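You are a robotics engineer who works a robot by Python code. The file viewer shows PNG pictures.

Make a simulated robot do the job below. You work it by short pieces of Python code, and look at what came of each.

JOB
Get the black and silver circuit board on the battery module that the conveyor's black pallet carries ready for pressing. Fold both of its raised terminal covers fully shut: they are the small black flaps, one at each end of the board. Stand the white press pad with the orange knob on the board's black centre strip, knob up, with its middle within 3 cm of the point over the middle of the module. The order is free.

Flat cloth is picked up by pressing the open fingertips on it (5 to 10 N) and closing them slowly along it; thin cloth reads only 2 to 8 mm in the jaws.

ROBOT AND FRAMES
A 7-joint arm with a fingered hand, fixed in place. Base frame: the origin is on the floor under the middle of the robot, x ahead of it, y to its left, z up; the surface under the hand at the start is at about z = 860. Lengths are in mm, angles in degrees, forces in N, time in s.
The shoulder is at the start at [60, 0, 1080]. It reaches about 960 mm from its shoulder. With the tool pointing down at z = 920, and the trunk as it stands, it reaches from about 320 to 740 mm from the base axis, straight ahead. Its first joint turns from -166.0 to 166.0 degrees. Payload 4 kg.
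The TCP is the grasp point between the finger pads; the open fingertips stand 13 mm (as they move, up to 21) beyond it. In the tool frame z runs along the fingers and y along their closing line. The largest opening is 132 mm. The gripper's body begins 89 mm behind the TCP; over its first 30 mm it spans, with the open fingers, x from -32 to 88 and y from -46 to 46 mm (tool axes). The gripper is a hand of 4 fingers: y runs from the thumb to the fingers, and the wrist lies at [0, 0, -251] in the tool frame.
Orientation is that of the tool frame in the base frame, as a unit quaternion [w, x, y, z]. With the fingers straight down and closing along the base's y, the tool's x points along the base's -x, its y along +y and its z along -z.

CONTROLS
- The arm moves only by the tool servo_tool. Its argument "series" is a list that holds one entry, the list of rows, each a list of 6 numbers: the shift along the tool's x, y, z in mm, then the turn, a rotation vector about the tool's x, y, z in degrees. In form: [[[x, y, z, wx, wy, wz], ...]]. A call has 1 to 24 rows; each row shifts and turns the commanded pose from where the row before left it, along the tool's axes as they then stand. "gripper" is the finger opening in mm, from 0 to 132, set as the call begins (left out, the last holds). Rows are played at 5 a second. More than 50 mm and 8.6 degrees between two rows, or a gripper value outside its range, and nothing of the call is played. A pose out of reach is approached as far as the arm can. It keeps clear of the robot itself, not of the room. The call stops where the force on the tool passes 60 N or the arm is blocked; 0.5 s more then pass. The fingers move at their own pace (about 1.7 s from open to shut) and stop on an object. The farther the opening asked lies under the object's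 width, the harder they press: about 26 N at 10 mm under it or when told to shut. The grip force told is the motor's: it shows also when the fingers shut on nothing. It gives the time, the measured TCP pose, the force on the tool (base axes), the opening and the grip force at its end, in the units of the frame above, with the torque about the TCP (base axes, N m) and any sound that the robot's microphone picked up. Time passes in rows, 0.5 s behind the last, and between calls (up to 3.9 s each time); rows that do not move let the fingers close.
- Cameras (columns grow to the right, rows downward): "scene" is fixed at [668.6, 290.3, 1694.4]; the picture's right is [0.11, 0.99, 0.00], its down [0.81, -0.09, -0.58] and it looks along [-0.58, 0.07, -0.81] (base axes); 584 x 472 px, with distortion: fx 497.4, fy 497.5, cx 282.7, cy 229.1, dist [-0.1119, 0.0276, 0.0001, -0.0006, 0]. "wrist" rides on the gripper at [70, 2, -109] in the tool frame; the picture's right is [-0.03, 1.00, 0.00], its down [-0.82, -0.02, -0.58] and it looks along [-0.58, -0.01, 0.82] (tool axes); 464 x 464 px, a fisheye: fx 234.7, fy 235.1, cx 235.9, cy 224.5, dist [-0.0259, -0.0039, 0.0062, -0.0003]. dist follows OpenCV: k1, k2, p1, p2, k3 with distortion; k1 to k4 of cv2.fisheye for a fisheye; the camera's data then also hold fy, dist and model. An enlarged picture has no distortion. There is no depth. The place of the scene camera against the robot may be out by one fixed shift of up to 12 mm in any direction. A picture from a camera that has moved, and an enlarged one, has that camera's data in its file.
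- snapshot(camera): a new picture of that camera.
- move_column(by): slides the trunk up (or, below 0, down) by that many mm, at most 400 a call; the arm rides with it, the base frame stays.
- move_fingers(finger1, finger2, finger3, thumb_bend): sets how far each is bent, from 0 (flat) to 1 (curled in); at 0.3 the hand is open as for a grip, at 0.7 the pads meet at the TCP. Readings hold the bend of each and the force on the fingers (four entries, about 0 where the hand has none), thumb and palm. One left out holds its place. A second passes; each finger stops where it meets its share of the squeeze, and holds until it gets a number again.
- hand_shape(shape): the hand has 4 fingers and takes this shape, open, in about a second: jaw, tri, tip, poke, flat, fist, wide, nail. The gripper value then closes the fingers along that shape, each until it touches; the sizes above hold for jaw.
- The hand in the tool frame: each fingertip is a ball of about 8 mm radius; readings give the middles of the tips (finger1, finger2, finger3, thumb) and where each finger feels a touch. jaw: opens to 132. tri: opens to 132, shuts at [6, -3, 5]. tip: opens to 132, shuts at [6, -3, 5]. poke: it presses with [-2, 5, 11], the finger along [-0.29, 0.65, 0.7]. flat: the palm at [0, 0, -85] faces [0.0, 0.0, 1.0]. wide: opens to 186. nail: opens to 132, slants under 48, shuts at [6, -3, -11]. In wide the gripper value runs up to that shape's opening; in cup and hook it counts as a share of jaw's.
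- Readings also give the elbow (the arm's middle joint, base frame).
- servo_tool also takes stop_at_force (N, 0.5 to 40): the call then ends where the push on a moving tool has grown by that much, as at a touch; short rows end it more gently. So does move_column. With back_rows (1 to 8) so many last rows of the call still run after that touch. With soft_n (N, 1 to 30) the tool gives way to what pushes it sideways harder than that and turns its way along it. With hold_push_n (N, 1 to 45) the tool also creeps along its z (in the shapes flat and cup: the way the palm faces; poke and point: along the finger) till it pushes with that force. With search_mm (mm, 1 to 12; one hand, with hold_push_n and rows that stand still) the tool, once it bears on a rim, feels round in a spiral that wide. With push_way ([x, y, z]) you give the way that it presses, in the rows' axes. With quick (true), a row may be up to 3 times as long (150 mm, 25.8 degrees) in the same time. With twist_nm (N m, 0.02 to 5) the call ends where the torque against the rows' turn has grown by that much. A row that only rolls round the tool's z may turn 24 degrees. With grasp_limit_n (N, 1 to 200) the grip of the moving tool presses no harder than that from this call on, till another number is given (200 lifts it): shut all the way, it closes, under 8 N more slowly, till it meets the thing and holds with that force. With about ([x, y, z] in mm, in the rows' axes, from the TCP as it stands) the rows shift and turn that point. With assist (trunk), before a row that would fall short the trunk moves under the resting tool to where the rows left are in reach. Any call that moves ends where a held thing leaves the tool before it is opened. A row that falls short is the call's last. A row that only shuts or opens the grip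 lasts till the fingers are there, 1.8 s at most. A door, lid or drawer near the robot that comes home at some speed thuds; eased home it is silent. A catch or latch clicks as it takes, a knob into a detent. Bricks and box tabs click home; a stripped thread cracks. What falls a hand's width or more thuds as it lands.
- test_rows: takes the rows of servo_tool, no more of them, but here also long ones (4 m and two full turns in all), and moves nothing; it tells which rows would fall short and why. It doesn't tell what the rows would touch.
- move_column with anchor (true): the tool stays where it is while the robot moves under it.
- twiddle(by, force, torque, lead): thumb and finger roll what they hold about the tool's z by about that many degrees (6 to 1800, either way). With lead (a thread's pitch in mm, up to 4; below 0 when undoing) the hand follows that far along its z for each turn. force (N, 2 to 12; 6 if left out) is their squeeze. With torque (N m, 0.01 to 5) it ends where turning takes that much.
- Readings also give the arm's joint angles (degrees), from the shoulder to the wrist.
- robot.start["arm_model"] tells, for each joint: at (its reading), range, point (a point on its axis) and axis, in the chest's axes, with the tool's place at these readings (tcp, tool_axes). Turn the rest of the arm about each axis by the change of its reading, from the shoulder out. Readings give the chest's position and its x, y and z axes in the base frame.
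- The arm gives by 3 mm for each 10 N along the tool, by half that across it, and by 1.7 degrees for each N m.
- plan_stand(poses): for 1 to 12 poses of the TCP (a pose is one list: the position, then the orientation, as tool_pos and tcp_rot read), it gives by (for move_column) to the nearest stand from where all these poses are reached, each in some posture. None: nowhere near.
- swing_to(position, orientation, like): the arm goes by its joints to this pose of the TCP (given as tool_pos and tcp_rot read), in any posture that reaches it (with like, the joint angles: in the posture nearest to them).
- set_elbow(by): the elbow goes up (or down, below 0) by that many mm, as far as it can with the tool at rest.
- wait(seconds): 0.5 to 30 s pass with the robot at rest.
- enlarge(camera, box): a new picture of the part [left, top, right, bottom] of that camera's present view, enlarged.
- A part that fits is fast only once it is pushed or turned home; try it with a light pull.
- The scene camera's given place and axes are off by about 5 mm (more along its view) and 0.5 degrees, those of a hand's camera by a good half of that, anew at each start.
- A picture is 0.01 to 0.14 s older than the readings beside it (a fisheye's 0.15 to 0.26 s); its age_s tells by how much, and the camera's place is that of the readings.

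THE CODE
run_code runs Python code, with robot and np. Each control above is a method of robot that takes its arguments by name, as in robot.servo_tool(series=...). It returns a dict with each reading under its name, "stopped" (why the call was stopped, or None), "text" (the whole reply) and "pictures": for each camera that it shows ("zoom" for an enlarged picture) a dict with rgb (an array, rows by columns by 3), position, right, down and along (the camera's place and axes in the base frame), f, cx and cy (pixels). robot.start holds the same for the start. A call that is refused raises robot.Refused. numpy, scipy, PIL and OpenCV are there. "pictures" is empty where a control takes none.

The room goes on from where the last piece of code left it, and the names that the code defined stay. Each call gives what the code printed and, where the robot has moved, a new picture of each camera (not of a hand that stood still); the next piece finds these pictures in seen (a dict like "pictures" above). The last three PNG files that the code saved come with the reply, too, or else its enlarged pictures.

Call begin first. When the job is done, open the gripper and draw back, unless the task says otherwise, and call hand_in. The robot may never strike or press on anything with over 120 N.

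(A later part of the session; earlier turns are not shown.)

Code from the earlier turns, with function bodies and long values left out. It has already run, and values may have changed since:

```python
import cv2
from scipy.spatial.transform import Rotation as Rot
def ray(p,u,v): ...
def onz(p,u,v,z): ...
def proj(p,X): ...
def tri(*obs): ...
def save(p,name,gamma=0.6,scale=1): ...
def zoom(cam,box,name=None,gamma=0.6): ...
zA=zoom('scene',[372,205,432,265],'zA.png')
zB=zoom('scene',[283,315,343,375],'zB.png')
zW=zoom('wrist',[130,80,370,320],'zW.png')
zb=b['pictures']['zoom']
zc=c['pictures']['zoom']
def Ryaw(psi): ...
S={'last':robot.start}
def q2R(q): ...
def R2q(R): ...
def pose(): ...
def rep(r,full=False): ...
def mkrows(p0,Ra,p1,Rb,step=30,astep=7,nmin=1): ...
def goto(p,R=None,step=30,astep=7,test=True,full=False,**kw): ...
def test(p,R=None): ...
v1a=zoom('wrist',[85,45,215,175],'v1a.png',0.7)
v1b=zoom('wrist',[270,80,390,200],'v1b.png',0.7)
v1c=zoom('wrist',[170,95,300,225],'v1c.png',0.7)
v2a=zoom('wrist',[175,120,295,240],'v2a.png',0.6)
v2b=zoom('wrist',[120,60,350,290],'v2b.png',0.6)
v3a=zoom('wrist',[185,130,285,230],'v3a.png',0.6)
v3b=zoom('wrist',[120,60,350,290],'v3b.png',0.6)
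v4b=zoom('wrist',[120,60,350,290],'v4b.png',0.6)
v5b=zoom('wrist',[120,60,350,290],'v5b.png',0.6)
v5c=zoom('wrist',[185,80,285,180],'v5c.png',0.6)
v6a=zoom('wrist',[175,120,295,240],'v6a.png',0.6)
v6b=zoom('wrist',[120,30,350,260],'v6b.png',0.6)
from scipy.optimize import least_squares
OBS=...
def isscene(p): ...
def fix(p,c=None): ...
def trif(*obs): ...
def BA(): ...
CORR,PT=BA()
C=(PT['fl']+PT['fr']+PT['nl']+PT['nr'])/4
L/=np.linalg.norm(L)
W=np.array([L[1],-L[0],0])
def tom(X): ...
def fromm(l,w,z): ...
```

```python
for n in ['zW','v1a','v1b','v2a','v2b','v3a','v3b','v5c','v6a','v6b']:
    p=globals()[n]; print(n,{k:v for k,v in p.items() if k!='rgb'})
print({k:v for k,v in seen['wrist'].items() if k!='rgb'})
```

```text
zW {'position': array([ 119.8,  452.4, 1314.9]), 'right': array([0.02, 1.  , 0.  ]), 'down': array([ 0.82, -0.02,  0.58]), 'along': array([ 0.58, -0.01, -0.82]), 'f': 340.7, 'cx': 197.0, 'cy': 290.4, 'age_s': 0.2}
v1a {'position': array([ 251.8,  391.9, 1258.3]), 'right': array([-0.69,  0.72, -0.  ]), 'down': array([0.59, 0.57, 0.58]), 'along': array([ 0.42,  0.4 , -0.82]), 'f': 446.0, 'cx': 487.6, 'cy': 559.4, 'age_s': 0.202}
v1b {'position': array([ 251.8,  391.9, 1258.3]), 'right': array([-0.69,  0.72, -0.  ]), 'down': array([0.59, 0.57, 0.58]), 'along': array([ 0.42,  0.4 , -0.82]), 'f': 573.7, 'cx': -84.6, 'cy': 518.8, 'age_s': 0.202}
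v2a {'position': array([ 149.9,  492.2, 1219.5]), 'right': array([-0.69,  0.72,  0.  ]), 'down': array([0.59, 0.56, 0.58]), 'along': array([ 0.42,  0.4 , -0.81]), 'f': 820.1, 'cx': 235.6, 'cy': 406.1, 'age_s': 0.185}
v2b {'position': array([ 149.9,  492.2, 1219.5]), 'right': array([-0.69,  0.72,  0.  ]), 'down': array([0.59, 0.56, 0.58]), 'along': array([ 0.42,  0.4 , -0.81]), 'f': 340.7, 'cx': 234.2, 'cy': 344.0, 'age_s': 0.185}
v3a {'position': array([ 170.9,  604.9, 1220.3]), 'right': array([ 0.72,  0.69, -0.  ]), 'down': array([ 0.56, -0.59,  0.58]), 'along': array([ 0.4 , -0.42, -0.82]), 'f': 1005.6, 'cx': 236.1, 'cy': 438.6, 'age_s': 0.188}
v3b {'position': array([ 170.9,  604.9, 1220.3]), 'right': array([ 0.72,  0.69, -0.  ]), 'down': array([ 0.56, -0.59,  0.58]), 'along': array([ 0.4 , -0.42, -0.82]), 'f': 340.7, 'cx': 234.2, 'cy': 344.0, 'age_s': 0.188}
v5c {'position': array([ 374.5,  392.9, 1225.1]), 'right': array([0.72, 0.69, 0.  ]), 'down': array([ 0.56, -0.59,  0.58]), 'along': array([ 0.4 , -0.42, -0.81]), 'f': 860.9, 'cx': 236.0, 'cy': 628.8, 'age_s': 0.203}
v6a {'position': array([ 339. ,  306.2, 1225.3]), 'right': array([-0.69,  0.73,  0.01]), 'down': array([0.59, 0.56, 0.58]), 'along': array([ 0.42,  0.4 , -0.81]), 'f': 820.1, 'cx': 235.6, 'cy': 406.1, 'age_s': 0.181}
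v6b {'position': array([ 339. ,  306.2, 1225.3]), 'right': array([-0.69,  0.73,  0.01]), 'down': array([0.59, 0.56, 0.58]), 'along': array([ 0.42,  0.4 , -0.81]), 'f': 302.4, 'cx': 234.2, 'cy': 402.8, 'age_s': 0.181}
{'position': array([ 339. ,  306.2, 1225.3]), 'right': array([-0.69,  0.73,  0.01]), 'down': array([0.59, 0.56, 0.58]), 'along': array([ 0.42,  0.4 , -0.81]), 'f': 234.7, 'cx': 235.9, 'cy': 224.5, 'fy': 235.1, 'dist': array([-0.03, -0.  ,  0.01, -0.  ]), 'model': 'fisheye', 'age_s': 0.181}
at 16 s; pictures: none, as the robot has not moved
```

```python
OBS['b3']=[(v5c,395,339),(v6a,143,350)]
OBS['b4']=[(v5c,405,214),(v6a,317,349)]
OBS['b5']=[(v5c,416,87),(v6a,410,345)]
del OBS['b4'],OBS['b5']
CORR,PT=BA()
print(CORR)
for n in OBS: print(n,PT[n],trif(*OBS[n])[1])
def resid(n):
    out=[]
    for p,u,v in OBS[n]:
        o,d=ray(fix(p),u,v); X=PT[n]; e=(X-o)-d*((X-o)@d); out.append(e.round(1))
    return out
for n in ['ovalA','fl','ovalB','nl','a1','b1']: print(n,resid(n))
```

```text
[ 1.04  6.09  5.82 -0.03 -0.23 -0.77 -4.66  0.22  0.49  1.55  1.27  0.47]
ovalA [ 183.62  534.21 1004.04] [0.7, 1.6, 1.9, 2.6, 1.0]
fl [145.38 533.2  987.04] [0.5, 1.5, 0.9, 2.7, 1.5]
fr [240.34 629.48 987.13] [1.4, 2.9, 2.7]
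thA [ 167.73  519.75 1000.82] [1.2, 1.4, 1.2, 1.2]
studA [ 207.56  534.22 1011.07] [0.0, 1.5, 1.5]
redA [ 210.66  573.35 1009.49] [0.5, 2.2, 2.0]
shutA [ 237.07  527.31 1007.64] [1.1, 2.7, 1.4, 0.5]
ovalB [ 393.4   325.25 1000.26] [0.5, 0.2, 3.2, 2.7]
nl [392.45 286.31 984.34] [1.3, 1.1, 3.9, 1.9]
nr [488.37 384.54 981.21] [0.3, 1.7, 2.0]
studB [ 392.28  350.87 1006.63] [0.2, 2.7, 2.6]
redM [ 320.91  461.46 1007.34] [0.7, 1.6, 1.0, 0.5]
tag [ 322.35  435.97 1007.47] [0.6, 1.8, 1.4]
knob [320.06 278.09 934.06] [0.2, 0.3, 0.5]
b1 [ 379.91  344.8  1002.65] [2.8, 2.3, 0.6]
b2 [ 359.45  364.95 1002.62] [2.9, 2.3, 0.6]
b3 [450.78 376.78 999.15] [1.8, 1.8]
a1 [ 205.03  517.65 1004.13] [1.8, 1.9, 0.3]
a2 [ 225.39  497.67 1003.89] [1.4, 1.5, 0.2]
a3 [ 237.48  587.7  1004.52] [2.3, 2.6, 0.5]
a4 [ 257.81  568.1  1004.62] [2.5, 2.7, 0.7]
A_open+L [ 204.38  552.06 1042.69] [1.7, 1.5, 0.5]
A_plate+L [ 212.39  560.35 1041.16] [1.8, 1.6, 0.3]
A_open-L [ 223.76  533.05 1041.4 ] [2.4, 2.0, 0.9]
A_plate-L [ 231.83  541.34 1040.36] [1.7, 1.4, 0.5]
A_openBase+L [ 199.94  549.08 1016.77] [1.4, 1.4]
B_open+L [ 394.01  364.53 1041.8 ] [2.5, 2.5]
B_plate+L [ 401.89  372.66 1038.76] [2.2, 2.2]
B_open-L [ 408.05  350.17 1041.55] [2.6, 2.6]
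B_plate-L [ 416.85  358.22 1037.78] [2.4, 2.4]
ovalA [array([ 0.3,  0.4, -0.1]), array([-0.1, -1.5, -0.5]), array([-1.6,  0.2,  0.5]), array([ 3.1, -0.2,  0.3]), array([-0.2,  0.2, -0.1])]
fl [array([0. , 0.3, 0.1]), array([ 0.3, -1.6, -0.4]), array([-0.5, -0.3,  0.1]), array([ 3.1,  0.5, -0. ]), array([-0.8,  0.2,  0. ])]
ovalB [array([ 0.1,  0.3, -0. ]), array([-0.1, -0.1, -0. ]), array([ 3.5, -0.6,  0.5]), array([-2.3,  0.4, -0.5])]
nl [array([-0.1,  0.1,  0. ]), array([-0.1, -0.6,  0.2]), array([5.1, 0.4, 0.2]), array([-0.8,  0.1, -0.2])]
a1 [array([-1.2,  0.3, -0.3]), array([ 2.3, -0.7,  0.4]), array([-0.1,  0.2,  0.1])]
b1 [array([ 3.4, -0.2,  0.1]), array([-1.7,  0.5, -0.2]), array([-0. , -0.2, -0. ])]
at 16 s; pictures: none, as the robot has not moved
```

```python
def vkey(p): return tuple(np.round(p['position'],1))
VC={}
def fix2(p,c,vc):
    q=fix(p,c)
    if not isscene(p) and vkey(p) in vc:
        k=vc[vkey(p)]
        Rz=Rot.from_euler('z',k[0],degrees=True).as_matrix(); o=np.array([60,0,0.])
        Rr=Rot.from_rotvec(np.radians(k[4:7])).as_matrix()@Rz
        q['position']=o+Rz@(q['position']-o)+k[1:4]
        for a_ in('right','down','along'): q[a_]=Rr@q[a_]
    return q
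def BA2():
    names=list(OBS)
    views=sorted({vkey(p) for n in names for p,u,v in OBS[n] if not isscene(p)})
    X0=np.array([tri(*OBS[n])[0] for n in names]); nv=len(views)
    loc={}
    for n in names:
        loc[n]=[]
        for p,u,v in OBS[n]:
            o,d=ray(p,u,v); A=np.stack([p['right'],p['down'],p['along']],1)
            loc[n].append((vkey(p),np.linalg.solve(A,d)))
    rep_={vkey(p):p for n in names for p,u,v in OBS[n]}
    def res(x):
        c=x[:12];V=x[12:12+7*nv].reshape(-1,7);vc=dict(zip(views,V));X=x[12+7*nv:].reshape(-1,3);r=[]
        cams={}
        for k,p in rep_.items():
            q=fix2(p,c,vc); cams[k]=(q['position'],np.stack([q['right'],q['down'],q['along']],1))
        for n,Xi in zip(names,X):
            for k,dl in loc[n]:
                o,A=cams[k]; d=A@dl; d/=np.linalg.norm(d); e=(Xi-o)-d*((Xi-o)@d); r+=list(e/0.4)
        r+=list(c[:3]/8)+list(c[3:6]/0.5)+list(c[6:9]/3)+list(c[9:]/0.3)
        r+=list((V/np.array([0.25,1,1,1,.15,.15,.15])).ravel())
        return np.array(r)
    s=least_squares(res,np.r_[np.zeros(12+7*nv),X0.ravel()],loss='soft_l1',f_scale=2)
    x=s.x
    return x[:12],dict(zip(views,x[12:12+7*nv].reshape(-1,7))),dict(zip(names,x[12+7*nv:].reshape(-1,3)))
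CORR,VC,PT=BA2()
print(CORR)
for k,v in VC.items(): print(k,v)
def trif(*obs): return tri(*[(fix2(p,CORR,VC),u,v) for p,u,v in obs])
C=(PT['fl']+PT['fr']+PT['nl']+PT['nr'])/4
L=(PT['fl']+PT['fr']-PT['nl']-PT['nr']);L[2]=0;L/=np.linalg.norm(L);W=np.array([L[1],-L[0],0])
print(C,L,np.degrees(np.arctan2(L[1],L[0])))
for n in OBS: print(n,PT[n],tom(PT[n]),trif(*OBS[n])[1])
```

```text
[ 5.75  5.04 12.44  0.06 -0.27 -0.14  1.26 -1.51 -3.3   0.28  0.26  0.29]
(np.float64(119.8), np.float64(452.4), np.float64(1314.9)) [ 0.07 -0.14 -0.15 -0.18 -0.02  0.02  0.  ]
(np.float64(149.9), np.float64(492.2), np.float64(1219.5)) [-0.56  0.49 -0.24  0.54  0.04 -0.04 -0.03]
(np.float64(170.9), np.float64(604.9), np.float64(1220.3)) [-0.02 -0.07  0.55 -0.39  0.06  0.01 -0.05]
(np.float64(251.8), np.float64(391.9), np.float64(1258.3)) [ 0.09 -0.25  0.01  0.59 -0.09 -0.01 -0.01]
(np.float64(273.6), np.float64(507.5), np.float64(1224.1)) [-0.   -0.02 -0.28  0.35 -0.03 -0.    0.02]
(np.float64(339.0), np.float64(306.2), np.float64(1225.3)) [ 0.12 -0.33  0.06  0.02  0.    0.07 -0.  ]
(np.float64(374.5), np.float64(392.9), np.float64(1225.1)) [ 0.    0.36 -0.02 -0.77  0.05 -0.11  0.06]
[317.5  459.46 991.36] [-0.7   0.71  0.  ] 134.7496386852545
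ovalA [ 186.1   535.43 1007.66] [ 146.45  -39.84 1007.66] [0.1, 0.4, 0.2, 0.2, 0.2]
fl [148.27 534.48 990.86] [172.42 -67.38 990.86] [0.3, 0.1, 0.3, 0.3, 0.1]
fr [243.84 629.48 991.56] [172.6   67.38 991.56] [0.5, 0.3, 0.2]
thA [ 170.94  520.56 1005.74] [ 146.58  -61.08 1005.74] [0.2, 0.2, 0.6, 0.3]
studA [ 210.96  535.24 1015.4 ] [ 128.82  -22.32 1015.4 ] [0.3, 0.5, 0.4]
redA [ 213.74  574.36 1012.9 ] [ 154.65    7.19 1012.9 ] [0.1, 0.1, 0.1]
shutA [ 240.8   527.28 1014.85] [ 102.16   -6.73 1014.85] [0.1, 0.1, 0.1, 0.1]
ovalB [ 392.6   327.46 1007.18] [-146.62  -39.6  1007.18] [0.2, 0.4, 0.4, 0.6]
nl [390.77 289.07 992.19] [-172.59  -67.92  992.19] [0.8, 0.3, 1.3, 0.5]
nr [487.13 384.83 990.85] [-172.43   67.92  990.85] [0.2, 0.3, 0.3]
studB [ 392.47  352.77 1014.51] [-128.55  -21.87 1014.51] [0.4, 0.5, 0.5]
redM [ 322.03  462.32 1013.59] [  -1.16    5.23 1013.59] [0.0, 0.1, 0.3, 0.3]
tag [ 323.51  437.12 1013.83] [ -20.1   -11.46 1013.83] [0.2, 0.3, 0.2]
knob [319.93 281.77 942.32] [-127.91 -123.37  942.32] [0.2, 0.3, 0.1]
b1 [ 379.38  346.88 1009.26] [-123.52  -35.31 1009.26] [0.2, 0.2, 0.3]
b2 [ 359.47  366.86 1009.17] [ -95.31  -35.39 1009.17] [0.1, 0.1, 0.0]
b3 [ 449.36  377.96 1008.15] [-150.71   36.26 1008.15] [0.2, 0.2]
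a1 [ 207.93  518.79 1008.52] [ 119.27  -36.04 1008.52] [0.2, 0.3, 0.1]
a2 [ 228.24  498.56 1009.02] [  90.61  -35.87 1009.02] [0.1, 0.2, 0.2]
a3 [ 240.54  588.27 1008.41] [ 145.66   36.02 1008.41] [0.1, 0.5, 0.4]
a4 [ 260.54  568.39 1008.58] [ 117.46   36.23 1008.58] [0.2, 0.2, 0.1]
A_open+L [ 207.18  553.56 1045.22] [ 144.5   -12.11 1045.22] [0.3, 0.1, 0.2]
A_plate+L [ 215.43  561.8  1044.  ] [ 144.54   -0.45 1044.  ] [0.1, 0.3, 0.3]
A_open-L [ 226.26  534.4  1044.72] [ 117.46  -12.04 1044.72] [0.7, 0.7, 0.5]
A_plate-L [ 234.77  542.46 1043.86] [ 117.19   -0.32 1043.86] [0.2, 0.2, 0.1]
A_openBase+L [ 204.02  550.32 1019.23] [ 144.42  -16.63 1019.23] [0.4, 0.4]
B_open+L [ 393.13  366.93 1045.84] [-118.96  -11.44 1045.84] [0.1, 0.1]
B_plate+L [ 401.3   374.96 1043.09] [-119.01    0.02 1043.09] [0.3, 0.3]
B_open-L [ 407.03  352.59 1045.92] [-138.93  -11.66 1045.92] [0.1, 0.1]
B_plate-L [ 415.92  360.53 1042.66] [-139.55    0.25 1042.66] [0.0, 0.0]
at 16 s; pictures: none, as the robot has not moved
```

```python
r=rep(robot.hand_shape(shape='poke'),True)
r=rep(robot.wait(seconds=0.7))
print(r['fingertips'],r['bend'])
h1=zoom('scene',[230,220,380,370],'h1.png',0.6)
h2=zoom('wrist',[90,90,380,380],'h2.png',0.6)
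```

```text
t 17.6 pos [388.9, 355.6, 1115.8] q [0.001, -0.381, 0.925, 0.004] F [-0.9, -0.3, -0.3] T [-0.01, -0.02, 0.03] gap 0.3 gf 0.1 stop None
time_s: 17.6
tool_pos: [388.9, 355.6, 1115.8]
tcp_rot: [0.001, -0.381, 0.925, 0.004]
ft_force: [-0.9, -0.3, -0.3]
wrist_torque: [-0.01, -0.02, 0.03]
finger_gap: 0.3
grasp_force: 0.1
shape: poke
bend: [0.81, 0.81, 0.81, 0.3]
finger forces: [0.0, 0.1, 0.0, 0.0, 0.0, 0.0]
fingertips: [[17.7, 10.3, -32.5], [-18.1, 9.3, -31.5], [-18.3, -9.5, -31.6], [0.9, 3.3, 5.9]]
joint angles: [-50.3, 18.8, -4.2, 86.5, 1.8, 74.5, -89.0]
elbow: [162.2, 116.6, 1419.1]
trunk travel left (down, up): [-525.0, 65.0]
chest position: [0.6, 0.3, 1080.2]
chest axes: [[1.0, -0.0001, -0.0001], [0.0001, 1.0, -0.0001], [0.0001, 0.0001, 1.0]]
t 18.3 pos [388.9, 355.7, 1115.7] q [0.001, -0.381, 0.925, 0.004] F [0.0, 0.2, 0.2] T [-0.01, -0.01, -0.01] gap 0.3 gf 0.0 stop None
[[18.3, 11.1, -32.9], [-17.9, 10.7, -32.4], [-17.7, -10.8, -33.7], [-0.5, 0.1, 4.9]] [0.8, 0.81, 0.81, 0.31]
at 18 s; pictures: scene, wrist, h1.png, h2.png
```

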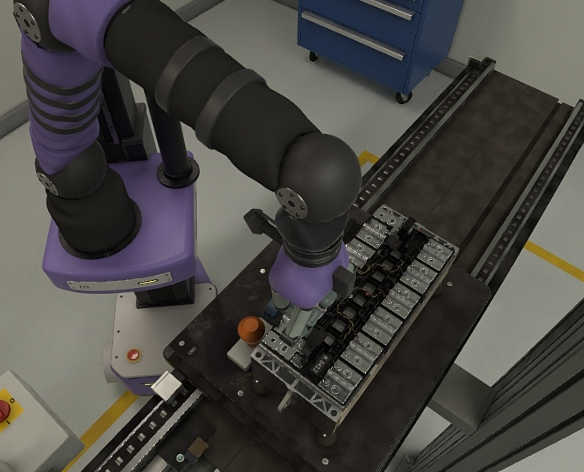

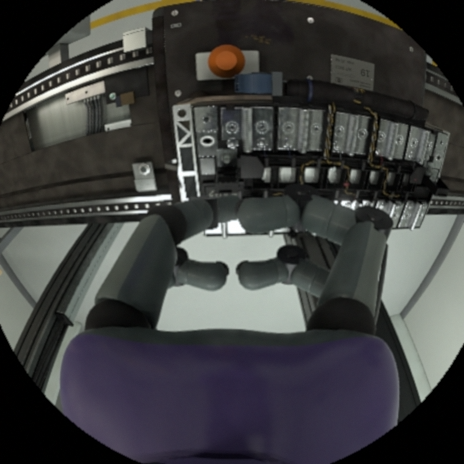

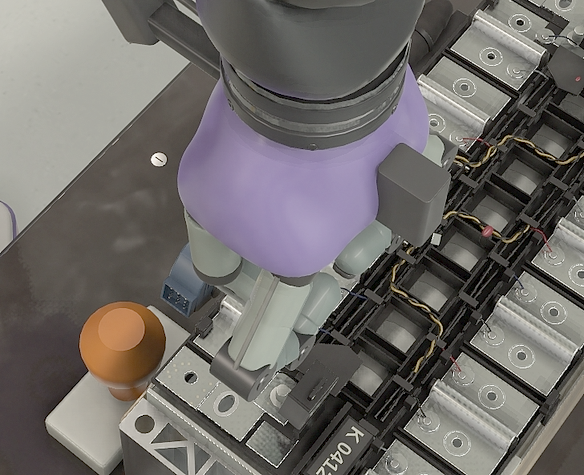

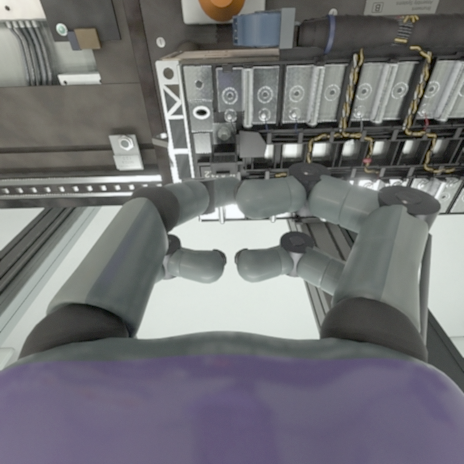

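```python
RP=Ryaw(115)
TIP=np.array([-0.5,0.1,4.9])
def tcp_for(l,w,z,R): return fromm(l,w,z)-R@TIP
def tipm():
    p,R=pose(); return tom(p+R@np.array(S['last']['fingertips'][3]))
test(tcp_for(-129,25,1075,RP),RP)
r=goto(tcp_for(-129,25,1075,RP),RP)
print(r['joint angles'])
for i in range(3):
    rep(robot.wait(seconds=0.5)); print(tipm())
h1=zoom('scene',[260,280,380,400],'h1.png',0.6)
h2=zoom('wrist',[170,110,310,250],'h2.png',0.6)
```

```text
every row is in reach
fingertips at the last pose, as now bent (base frame): [[424.0, 364.0, 1113.0], [409.0, 397.0, 1113.0], [428.0, 406.0, 1113.0], [426.0, 385.0, 1075.0]]
t 20.9 pos [426.8, 385.2, 1078.6] q [0.001, 0.844, -0.536, 0.002] F [-0.2, -0.6, -0.2] T [-0.01, 0.0, 0.04] gap 0.3 gf 0.0 stop None
[-41.4, 27.8, 7.7, 79.0, -4.0, 73.6, -155.8]
t 21.4 pos [426.7, 385.0, 1078.4] q [0.002, 0.844, -0.537, 0.002] F [-0.5, -0.3, -0.4] T [0.0, 0.0, -0.01] gap 0.3 gf 0.1 stop None
[-129.28   25.19 1073.5 ]
t 21.9 pos [426.6, 385.0, 1078.4] q [0.002, 0.844, -0.537, 0.002] F [0.1, -0.5, -0.3] T [-0.02, 0.0, -0.01] gap 0.3 gf 0.0 stop None
[-129.21   25.12 1073.5 ]
t 22.4 pos [426.6, 385.0, 1078.4] q [0.002, 0.844, -0.537, 0.002] F [0.7, -0.3, 0.0] T [0.01, 0.05, -0.01] gap 0.3 gf 0.1 stop None
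[-129.21   25.12 1073.5 ]
at 22 s; pictures: scene, wrist, h1.png, h2.png
```

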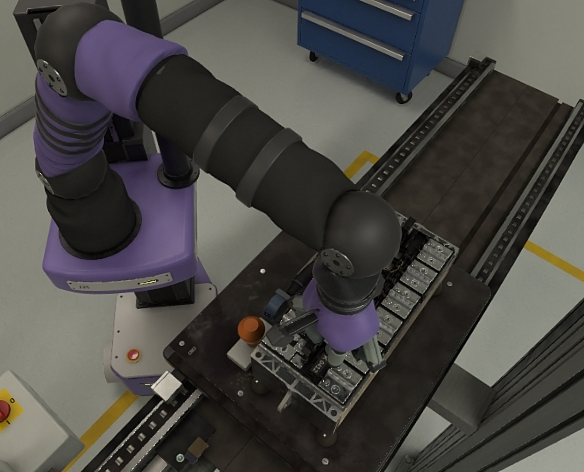

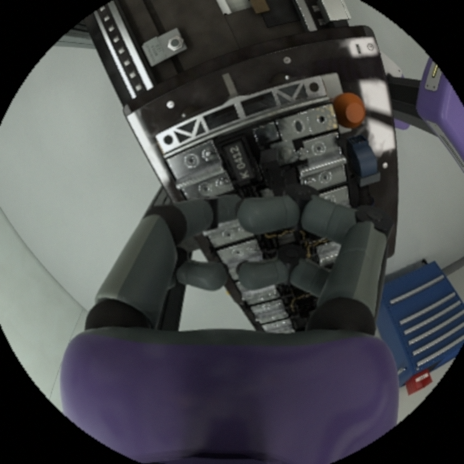

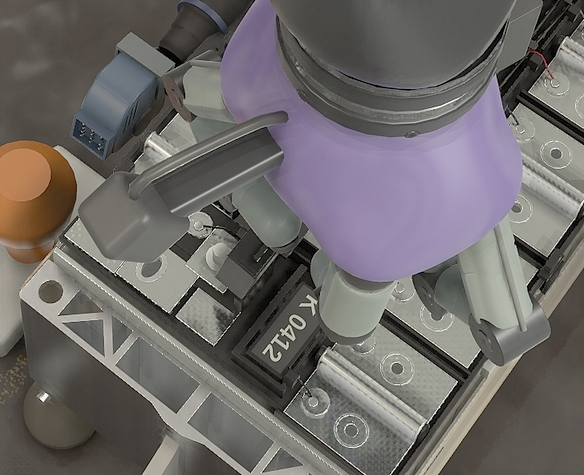

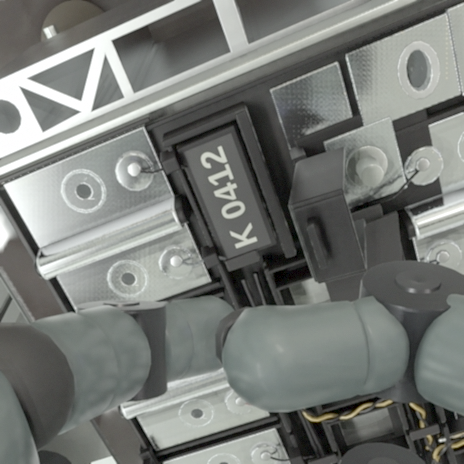

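```python
for n in ['B_open+L','B_plate+L','B_open-L','B_plate-L','studB','ovalB']:
    print(n,proj(fix(h2),PT[n]))
r=goto(tcp_for(-129,22,1036,RP),RP,step=10,stop_at_force=4)
rep(robot.wait(seconds=0.5)); print(tipm())
h1=zoom('scene',[260,280,380,400],'h1.png',0.6)
h3=zoom('wrist',[170,130,310,270],'h3.png',0.6)
```

```text
B_open+L [[369.79 274.12]]
B_plate+L [[320.61 284.89]]
B_open-L [[348.52 195.33]]
B_plate-L [[293.54 206.81]]
studB [[376.92 176.35]]
ovalB [[423.61  73.83]]
t 24.3 pos [424.3, 381.3, 1041.5] q [-0.001, 0.844, -0.537, -0.001] F [-0.2, -0.2, 0.4] T [-0.01, -0.02, -0.03] gap 0.3 gf 0.0 stop None
t 24.8 pos [424.3, 381.2, 1041.5] q [-0.001, 0.843, -0.538, -0.001] F [0.0, 0.9, 0.6] T [0.03, -0.01, -0.01] gap 0.3 gf 0.1 stop None
[-130.25   20.83 1036.6 ]
at 25 s; pictures: scene, wrist, h1.png, h3.png
```

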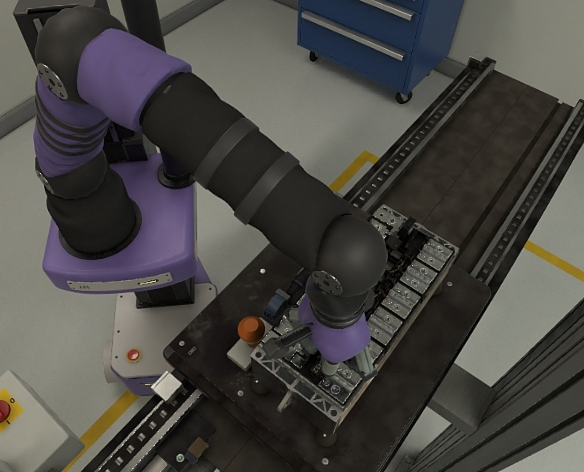

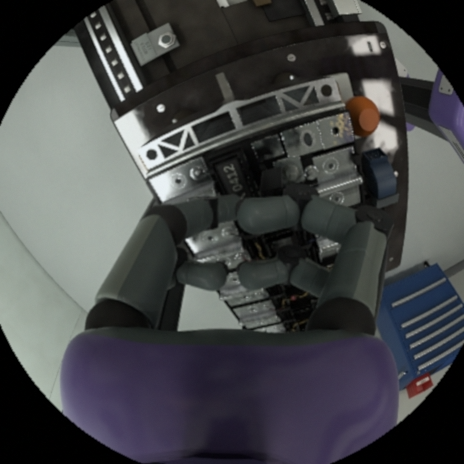

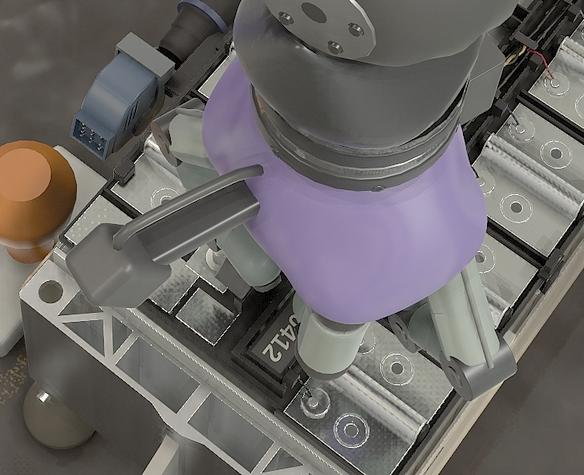

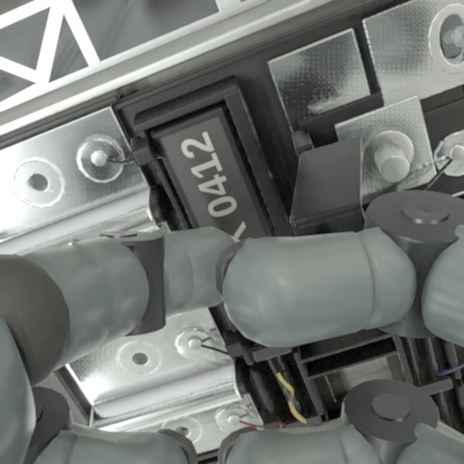

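```python
def path(pts,R,step=4,**kw):
    p0,Ra=pose(); rows=[]; pc=p0
    for (l,w,z) in pts:
        p1=tcp_for(l,w,z,R); rows+=mkrows(pc,Ra,p1,Ra,step); pc=p1
    assert len(rows)<=24,len(rows)
    r=rep(robot.servo_tool(series=[rows],**kw)); print('tip',tipm(),r['fingertips'][3],r['finger forces']); return r
r=path([(-129,7,1036),(-129,2.5,1036.5),(-129,-8,1038),(-129,-13,1036.6)],RP,stop_at_force=7)
print(r['text'])
h1=zoom('scene',[260,280,380,400],'h1.png',0.6)
h3=zoom('wrist',[170,130,310,270],'h3.png',0.6)
```

```text
t 27.3 pos [399.7, 359.3, 1041.6] q [-0.001, 0.843, -0.538, -0.001] F [0.3, -0.3, 0.3] T [0.0, 0.01, 0.01] gap 0.3 gf 0.0 stop None
   >> heard: click
tip [-128.49  -12.06 1036.7 ] [-0.5, 0.1, 4.9] [0.1, 0.0, 0.0, 0.0, 0.0, 0.0]
time_s: 27.3
tool_pos: [399.7, 359.3, 1041.6]
tcp_rot: [-0.001, 0.843, -0.538, -0.001]
ft_force: [0.3, -0.3, 0.3]
wrist_torque: [0.0, 0.01, 0.01]
finger_gap: 0.3
grasp_force: 0.0
shape: poke
bend: [0.8, 0.81, 0.81, 0.31]
finger forces: [0.1, 0.0, 0.0, 0.0, 0.0, 0.0]
fingertips: [[18.3, 11.1, -32.9], [-17.9, 10.7, -32.4], [-17.7, -10.8, -33.7], [-0.5, 0.1, 4.9]]
joint angles: [-40.1, 23.4, 8.7, 92.9, -3.7, 63.9, -155.3]
elbow: [195.0, 123.8, 1405.2]
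joints allow a turn about the tool's z of: [360.0, -20.0]
trunk travel left (down, up): [-525.0, 65.0]
chest position: [0.9, 0.4, 1078.7]
chest axes: [[1.0, -0.0001, -0.0001], [0.0001, 1.0, 0.0], [0.0001, 0.0, 1.0]]
heard: click
at 27 s; pictures: scene, wrist, h1.png, h3.png
```

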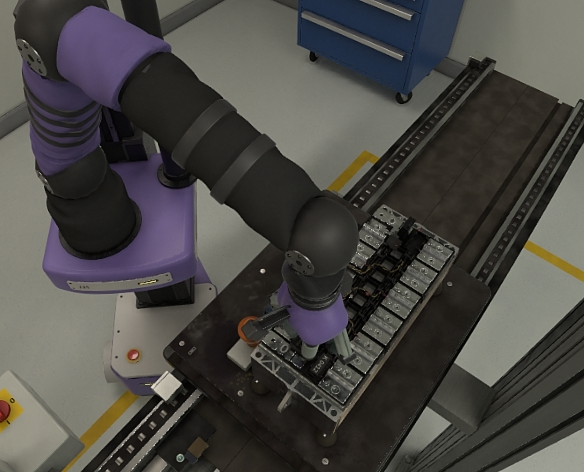

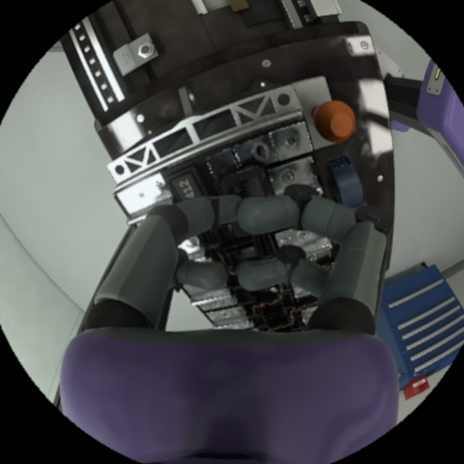

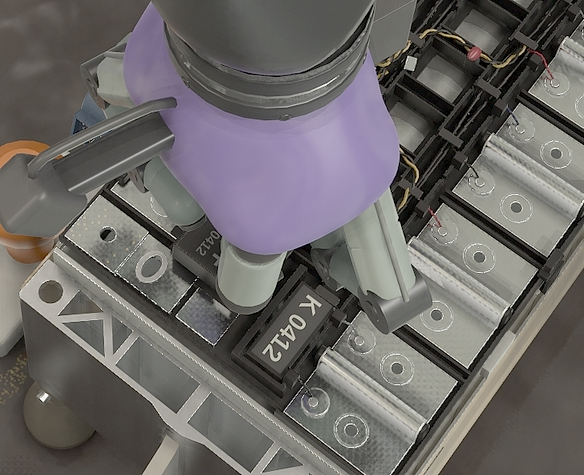

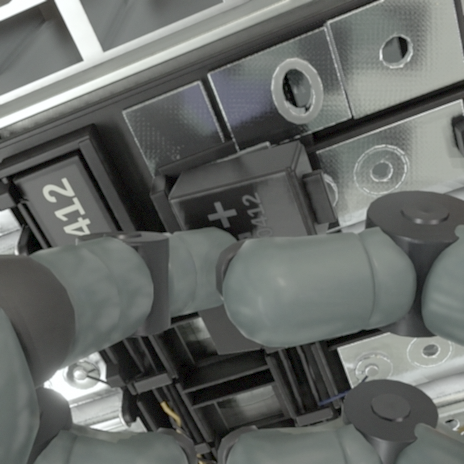

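```python
r=path([(-129,-23,1036)],RP,stop_at_force=5)
r=path([(-129,-23,1020)],RP,step=1.0,stop_at_force=5)
r=rep(robot.wait(seconds=0.5)); print(tipm(),r['finger forces'],r['fingertips'][3])
h3=zoom('wrist',[170,130,310,270],'h3.png',0.6)
```

```text
t 28.3 pos [392.3, 353.2, 1041.2] q [-0.001, 0.843, -0.538, -0.001] F [-0.5, 0.2, -0.1] T [0.01, -0.02, -0.01] gap 0.3 gf 0.1 stop None
tip [-127.61  -21.61 1036.3 ] [-0.5, 0.1, 4.9] [0.0, 0.1, 0.1, 0.1, 0.0, 0.0]
t 30.5 pos [391.3, 350.7, 1038.2] q [-0.001, 0.844, -0.537, -0.001] F [-1.6, 1.7, 3.7] T [-0.01, 0.02, -0.01] gap 0.3 gf 0.0 stop stopped in row 8: the force on the tool changed by as much as was asked; the commanded pose now lies on the row's line, as far along as the tool got
   >> touch: [-, -, -, [0.9, 0.9, 15.7]]
tip [-129.27  -24.82 1033.3 ] [0.3, 0.6, 4.9] [0.0, 0.0, 0.1, 0.1, 4.0, 0.0]
t 31.0 pos [391.3, 350.5, 1038.3] q [-0.001, 0.843, -0.538, -0.001] F [-1.4, -0.3, 4.3] T [0.01, -0.02, -0.04] gap 0.3 gf 0.0 stop None
   >> touch: [-, -, -, [2.0, 1.1, 15.3]]
[-130.17  -25.77 1032.6 ] [0.0, 0.1, 0.0, 0.0, 4.0, 0.1] [1.3, 1.1, 5.7]
at 31 s; pictures: scene, wrist, h3.png
```

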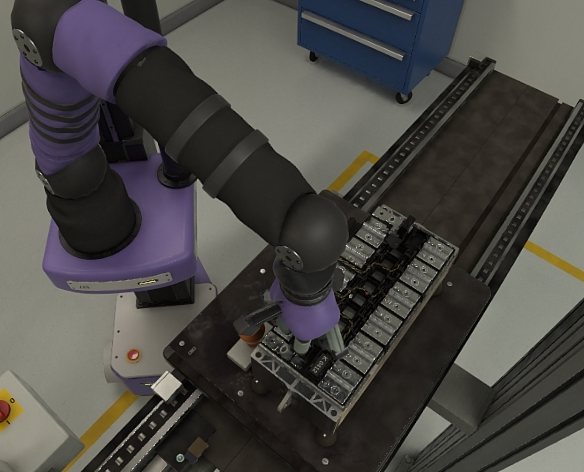

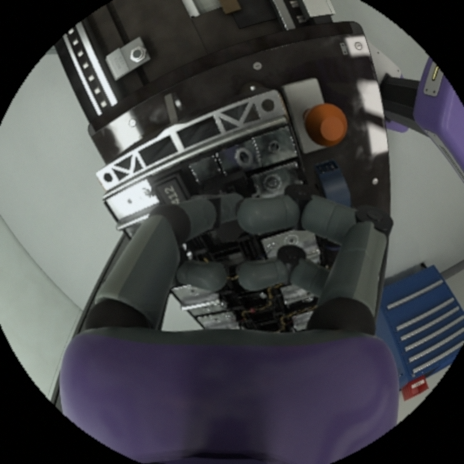

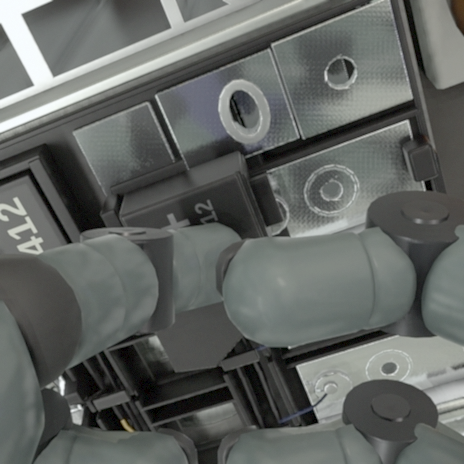

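```python
r=path([(-129,-23,1045),(-120,-20,1085)],RP,step=12)
rep(robot.wait(seconds=0.7))
u1=zoom('wrist',[190,95,290,195],'u1.png',0.6)
goto(tcp_for(0,10,1090,RP),RP)
rep(robot.wait(seconds=0.7))
zB2=zoom('scene',[283,315,343,375],'zB2.png')
```

```text
t 32.4 pos [388.6, 359.6, 1089.3] q [-0.001, 0.844, -0.537, -0.001] F [0.0, 0.2, -0.1] T [0.03, 0.03, 0.01] gap 0.3 gf 0.0 stop None
tip [-122.67  -19.78 1083.4 ] [1.6, -0.6, 5.9] [0.0, 0.1, 0.0, 0.1, 0.0, 0.1]
t 33.1 pos [388.7, 359.6, 1089.7] q [-0.001, 0.843, -0.538, -0.001] F [-1.0, -0.3, -0.2] T [0.02, 0.01, -0.03] gap 0.3 gf 0.0 stop None
t 34.5 pos [324.4, 466.6, 1093.6] q [-0.001, 0.843, -0.538, -0.001] F [-0.1, 0.0, 0.1] T [0.03, 0.01, -0.01] gap 0.3 gf 0.0 stop None
t 35.2 pos [324.3, 467.1, 1093.2] q [-0.001, 0.843, -0.538, -0.001] F [0.3, -0.5, 0.3] T [0.01, 0.0, 0.01] gap 0.3 gf 0.0 stop None
at 35 s; pictures: scene, wrist, u1.png, zB2.png
```

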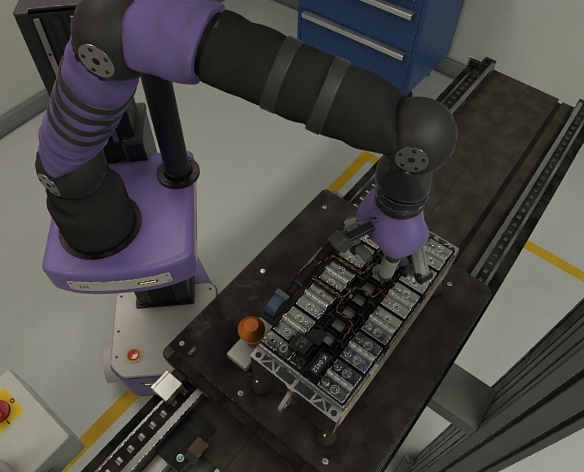

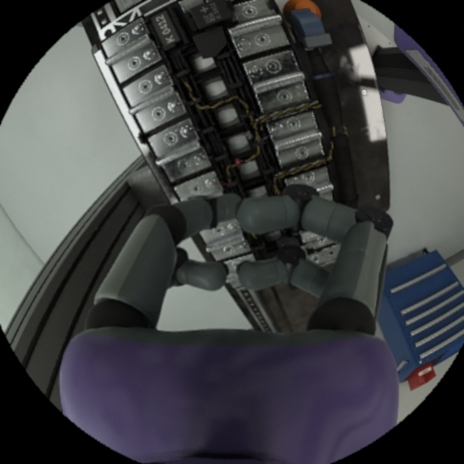

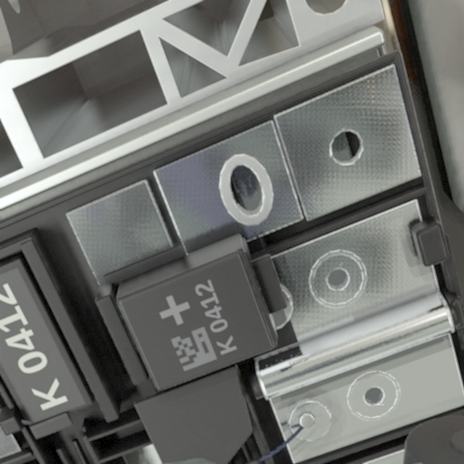

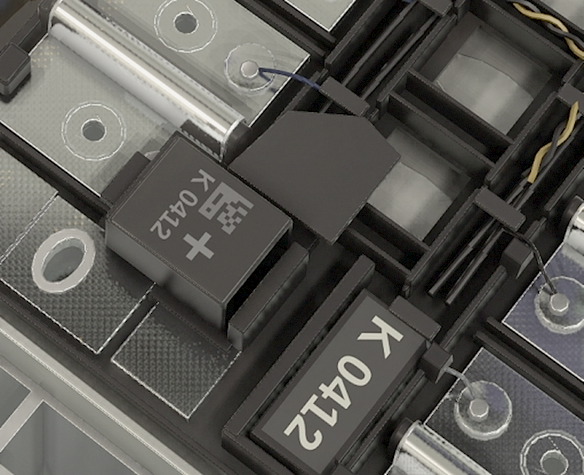

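```python
for n,(o1,o2) in dict(frontP=((182,132),(276,346)),frontM=((108,222),(240,250)),hingeM=((226,303),(119,300)),hingeP=((291,218),(158,391)),oval=((62,260),(245,189)),ball=((250,69),(307,420))).items():
    X,e=trif((zB2,*o1),(u1,*o2)); print(n,tom(X),e)
def shift(p,q,box):
    l,t,r_,b_=box
    g=lambda x: cv2.cvtColor(x['rgb'],cv2.COLOR_RGB2GRAY).astype(np.float32)[t:b_,l:r_]
    A,B=g(p),g(q); wm=np.eye(2,3,dtype=np.float32)
    cc,wm=cv2.findTransformECC(A,B,wm,cv2.MOTION_TRANSLATION,(3,100,1e-6),None,3)
    return round(cc,3),wm[:,2]
zc2=zoom('scene',[220,280,360,420])
for nm,bx in dict(screw=(90,350,160,420),pad=(70,110,170,320),endplate=(230,300,460,470),board=(400,290,540,400)).items():
    print(nm,shift(zc,zc2,bx))
s0=robot.start['pictures']['scene']; s1=seen['scene']
print('floor',shift(s0,s1,(0,360,120,472)),shift(s0,s1,(460,40,584,200)))
```

```text
frontP [-118.95  -35.75 1019.43] [1.3, 1.3]
frontM [-140.77  -35.44 1020.5 ] [0.6, 0.6]
hingeM [-139.75   -9.62 1019.73] [1.0, 1.0]
hingeP [-119.92   -9.71 1021.24] [0.9, 0.9]
oval [-148.92  -39.69 1011.92] [0.6, 0.6]
ball [ -96.35  -36.13 1008.95] [0.8, 0.8]
screw (0.993, array([0.02, 0.03], dtype=float32))
pad (0.999, array([-0.02,  0.02], dtype=float32))
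endplate (0.954, array([-0.45, -0.09], dtype=float32))
board (0.798, array([-2.13, -0.89], dtype=float32))
floor (1.0, array([-0., -0.], dtype=float32)) (1.0, array([-0.  ,  0.02], dtype=float32))
at 35 s; pictures: 077_zoom.png
```

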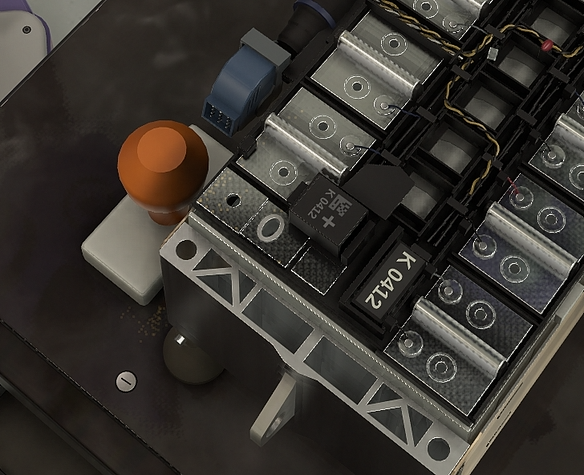

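```python
r=goto(tcp_for(131,25,1085,RP),RP)
rep(robot.wait(seconds=0.7)); print(tipm())
u2=zoom('wrist',[170,110,310,250],'u2.png',0.6)
for n in ['A_open+L','A_plate+L','A_open-L','A_plate-L','studA','ovalA']:
    print(n,proj(fix(u2),PT[n]))
```

```text
t 36.6 pos [243.8, 569.9, 1090.0] q [-0.001, 0.843, -0.537, 0.0] F [1.1, -0.2, -0.5] T [0.04, -0.01, 0.0] gap 0.3 gf 0.1 stop None
t 37.3 pos [243.6, 570.4, 1089.5] q [0.0, 0.844, -0.536, -0.001] F [1.1, 0.7, 0.2] T [-0.03, -0.01, 0.0] gap 0.3 gf 0.1 stop None
[ 129.12   25.64 1083.6 ]
A_open+L [[369.12 262.04]]
A_plate+L [[323.23 275.6 ]]
A_open-L [[339.73 159.28]]
A_plate-L [[289.87 175.57]]
studA [[371.07 151.7 ]]
ovalA [[440.42 179.31]]
at 37 s; pictures: scene, wrist, u2.png
```

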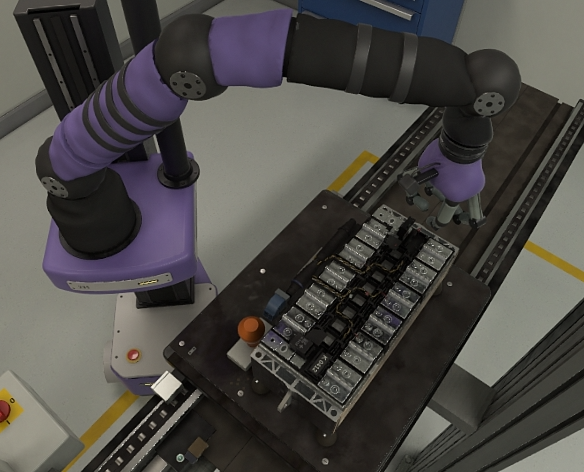

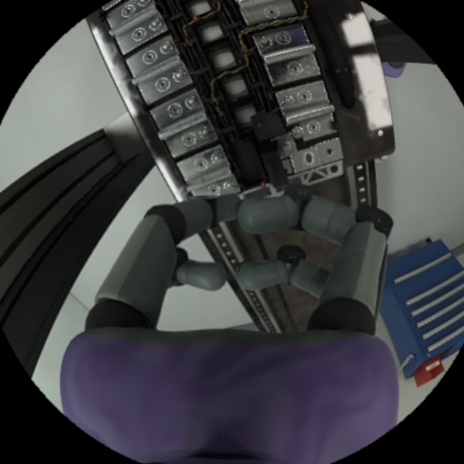

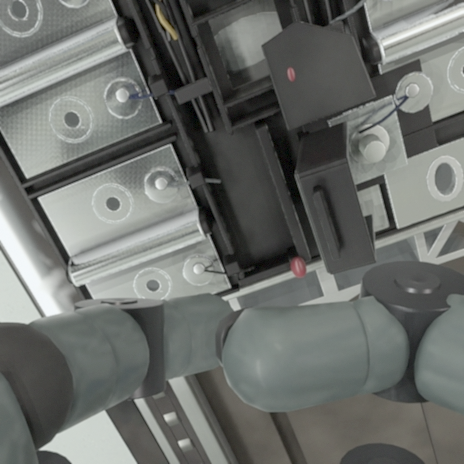

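```python
TIP=np.array(S['last']['fingertips'][3]); print(TIP)
r=goto(tcp_for(131,20,1038,RP),RP,step=10,stop_at_force=4)
if not r['stopped']:
    print(tipm())
    r=path([(131,6,1038),(131,1.5,1038.5),(131,-9,1039.5),(131,-15,1038)],RP,step=2,stop_at_force=6)
h3=zoom('wrist',[170,130,310,270],'h3.png',0.6)
```

```text
[ 1.6 -0.6  5.9]
t 39.5 pos [238.7, 566.8, 1045.5] q [0.0, 0.844, -0.536, -0.001] F [0.1, 0.0, 0.5] T [0.0, 0.04, -0.01] gap 0.3 gf 0.2 stop None
[ 130.01   19.63 1039.6 ]
t 43.7 pos [213.2, 543.8, 1043.5] q [-0.001, 0.844, -0.536, 0.0] F [0.4, 0.4, 0.6] T [0.0, 0.01, -0.02] gap 0.3 gf 0.0 stop None
tip [ 133.6   -14.27 1037.6 ] [-0.4, -0.3, 5.9] [0.0, 0.0, 0.0, 0.1, 0.1, 0.1]
at 44 s; pictures: scene, wrist, h3.png
```

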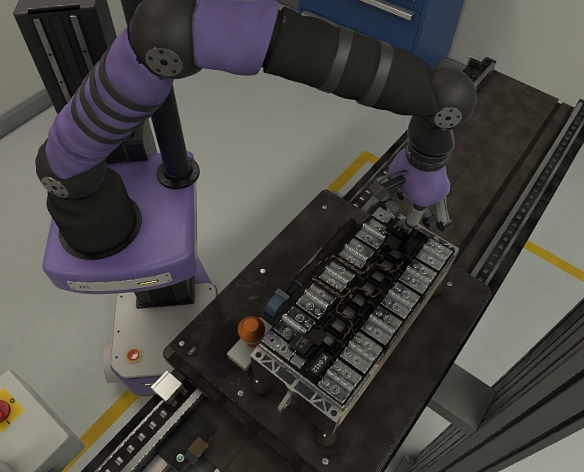

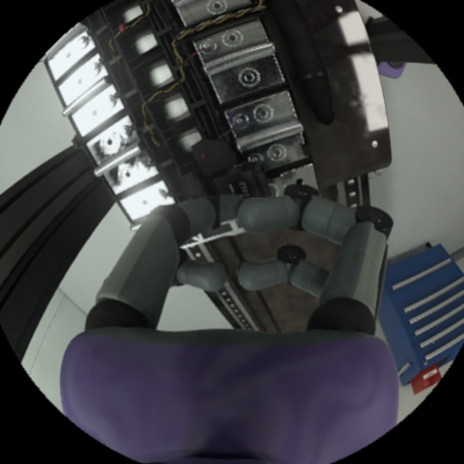

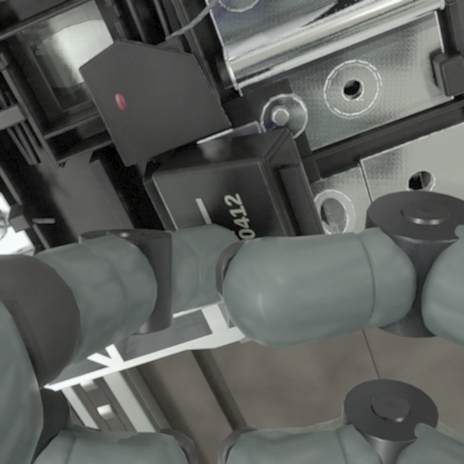

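```python
TIP=np.array(S['last']['fingertips'][3])
r=path([(131,-20,1036),(131,-24,1032),(131,-25,1021)],RP,step=1.2,stop_at_force=5)
r=rep(robot.wait(seconds=0.5)); print(tipm(),r['finger forces'],r['fingertips'][3])
h3=zoom('wrist',[170,130,310,270],'h3.png',0.6)
```

```text
t 47.2 pos [207.2, 534.3, 1037.3] q [0.002, 0.844, -0.536, 0.002] F [-0.1, -0.6, 0.9] T [0.03, 0.0, -0.01] gap 0.3 gf 0.1 stop stopped in row 14: the force on the tool changed by as much as was asked; the commanded pose now lies on the row's line, as far along as the tool got
   >> touch: [-, -, -, [1.9, 1.3, 14.5]]
   >> heard: click
tip [ 130.21  -25.55 1032.2 ] [0.5, -0.3, 5.1] [0.0, 0.0, 0.0, 0.0, 1.4, 0.1]
t 47.7 pos [207.2, 534.3, 1037.6] q [0.002, 0.844, -0.536, 0.002] F [-0.3, -0.8, 2.2] T [-0.01, 0.01, 0.01] gap 0.3 gf 0.0 stop None
   >> touch: [-, -, -, [1.5, 0.5, 15.8]]
[ 130.21  -25.55 1032.5 ] [0.1, 0.0, 0.0, 0.1, 2.2, 0.1] [0.5, -0.3, 5.1]
at 48 s; pictures: scene, wrist, h3.png
```

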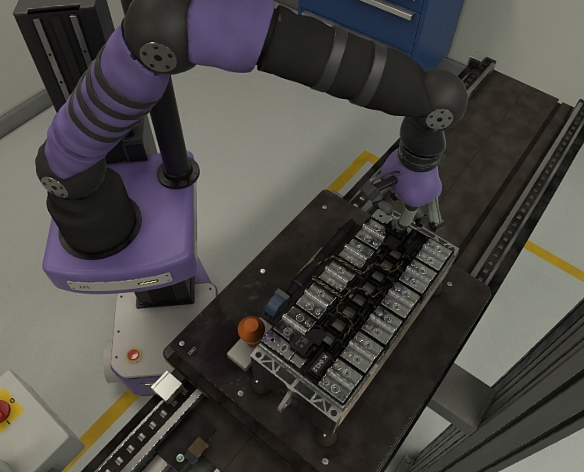

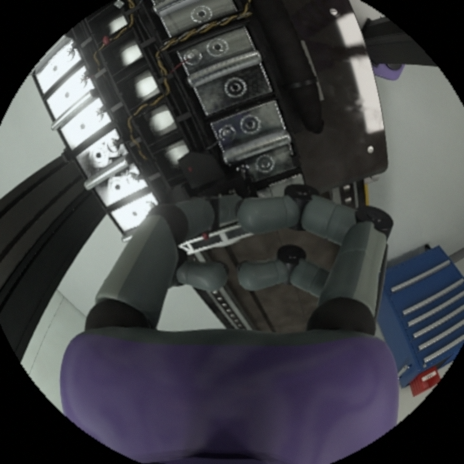

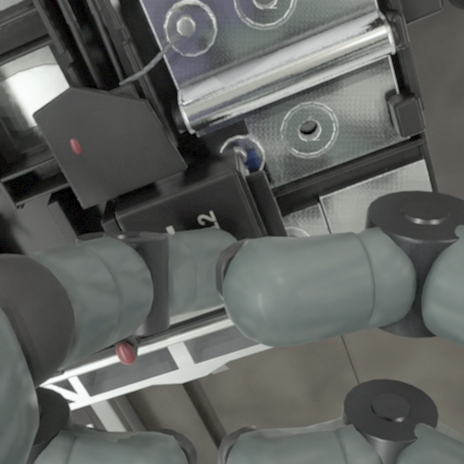

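```python
r=rep(robot.servo_tool(series=[[[0,0,0.6,0,0,0]]*3+[[0,0,0,0,0,0]]*3],stop_at_force=6)); print(tipm(),r['finger forces'])
r=path([(130,-25,1045),(140,-20,1085)],RP,step=12)
rep(robot.wait(seconds=0.7))
u3=zoom('wrist',[190,95,290,195],'u3.png',0.6)
goto(tcp_for(0,0,1120,RP),Ryaw(45))
rep(robot.wait(seconds=0.7))
```

```text
t 49.2 pos [207.2, 534.8, 1037.3] q [0.001, 0.844, -0.537, 0.002] F [-0.5, -0.4, 4.6] T [-0.02, 0.01, 0.01] gap 0.3 gf 0.0 stop None
   >> touch: [-, -, -, [1.3, 1.5, 15.1]]
[ 130.56  -25.19 1032.2 ] [0.1, 0.1, 0.0, 0.1, 4.3, 0.0]
t 50.8 pos [204.2, 544.2, 1090.0] q [0.004, 0.843, -0.537, 0.002] F [0.1, 0.0, 0.1] T [-0.03, 0.01, -0.01] gap 0.3 gf 0.0 stop None
tip [ 139.34  -20.73 1084.9 ] [0.5, -0.3, 5.1] [0.0, 0.1, 0.0, 0.0, 0.0, 0.1]
t 51.5 pos [204.6, 544.2, 1089.7] q [0.004, 0.843, -0.537, 0.002] F [0.1, -0.2, -1.4] T [-0.01, 0.01, 0.0] gap 0.3 gf 0.1 stop None
t 54.1 pos [316.8, 458.1, 1126.7] q [0.0, -0.383, 0.924, 0.002] F [0.9, -0.5, -0.3] T [-0.01, 0.01, -0.03] gap 0.3 gf 0.1 stop None
t 54.8 pos [316.7, 458.2, 1126.8] q [0.001, -0.385, 0.923, 0.001] F [-0.2, -0.4, -0.1] T [-0.01, 0.01, 0.03] gap 0.3 gf 0.0 stop None
at 55 s; pictures: scene, wrist, u3.png
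```

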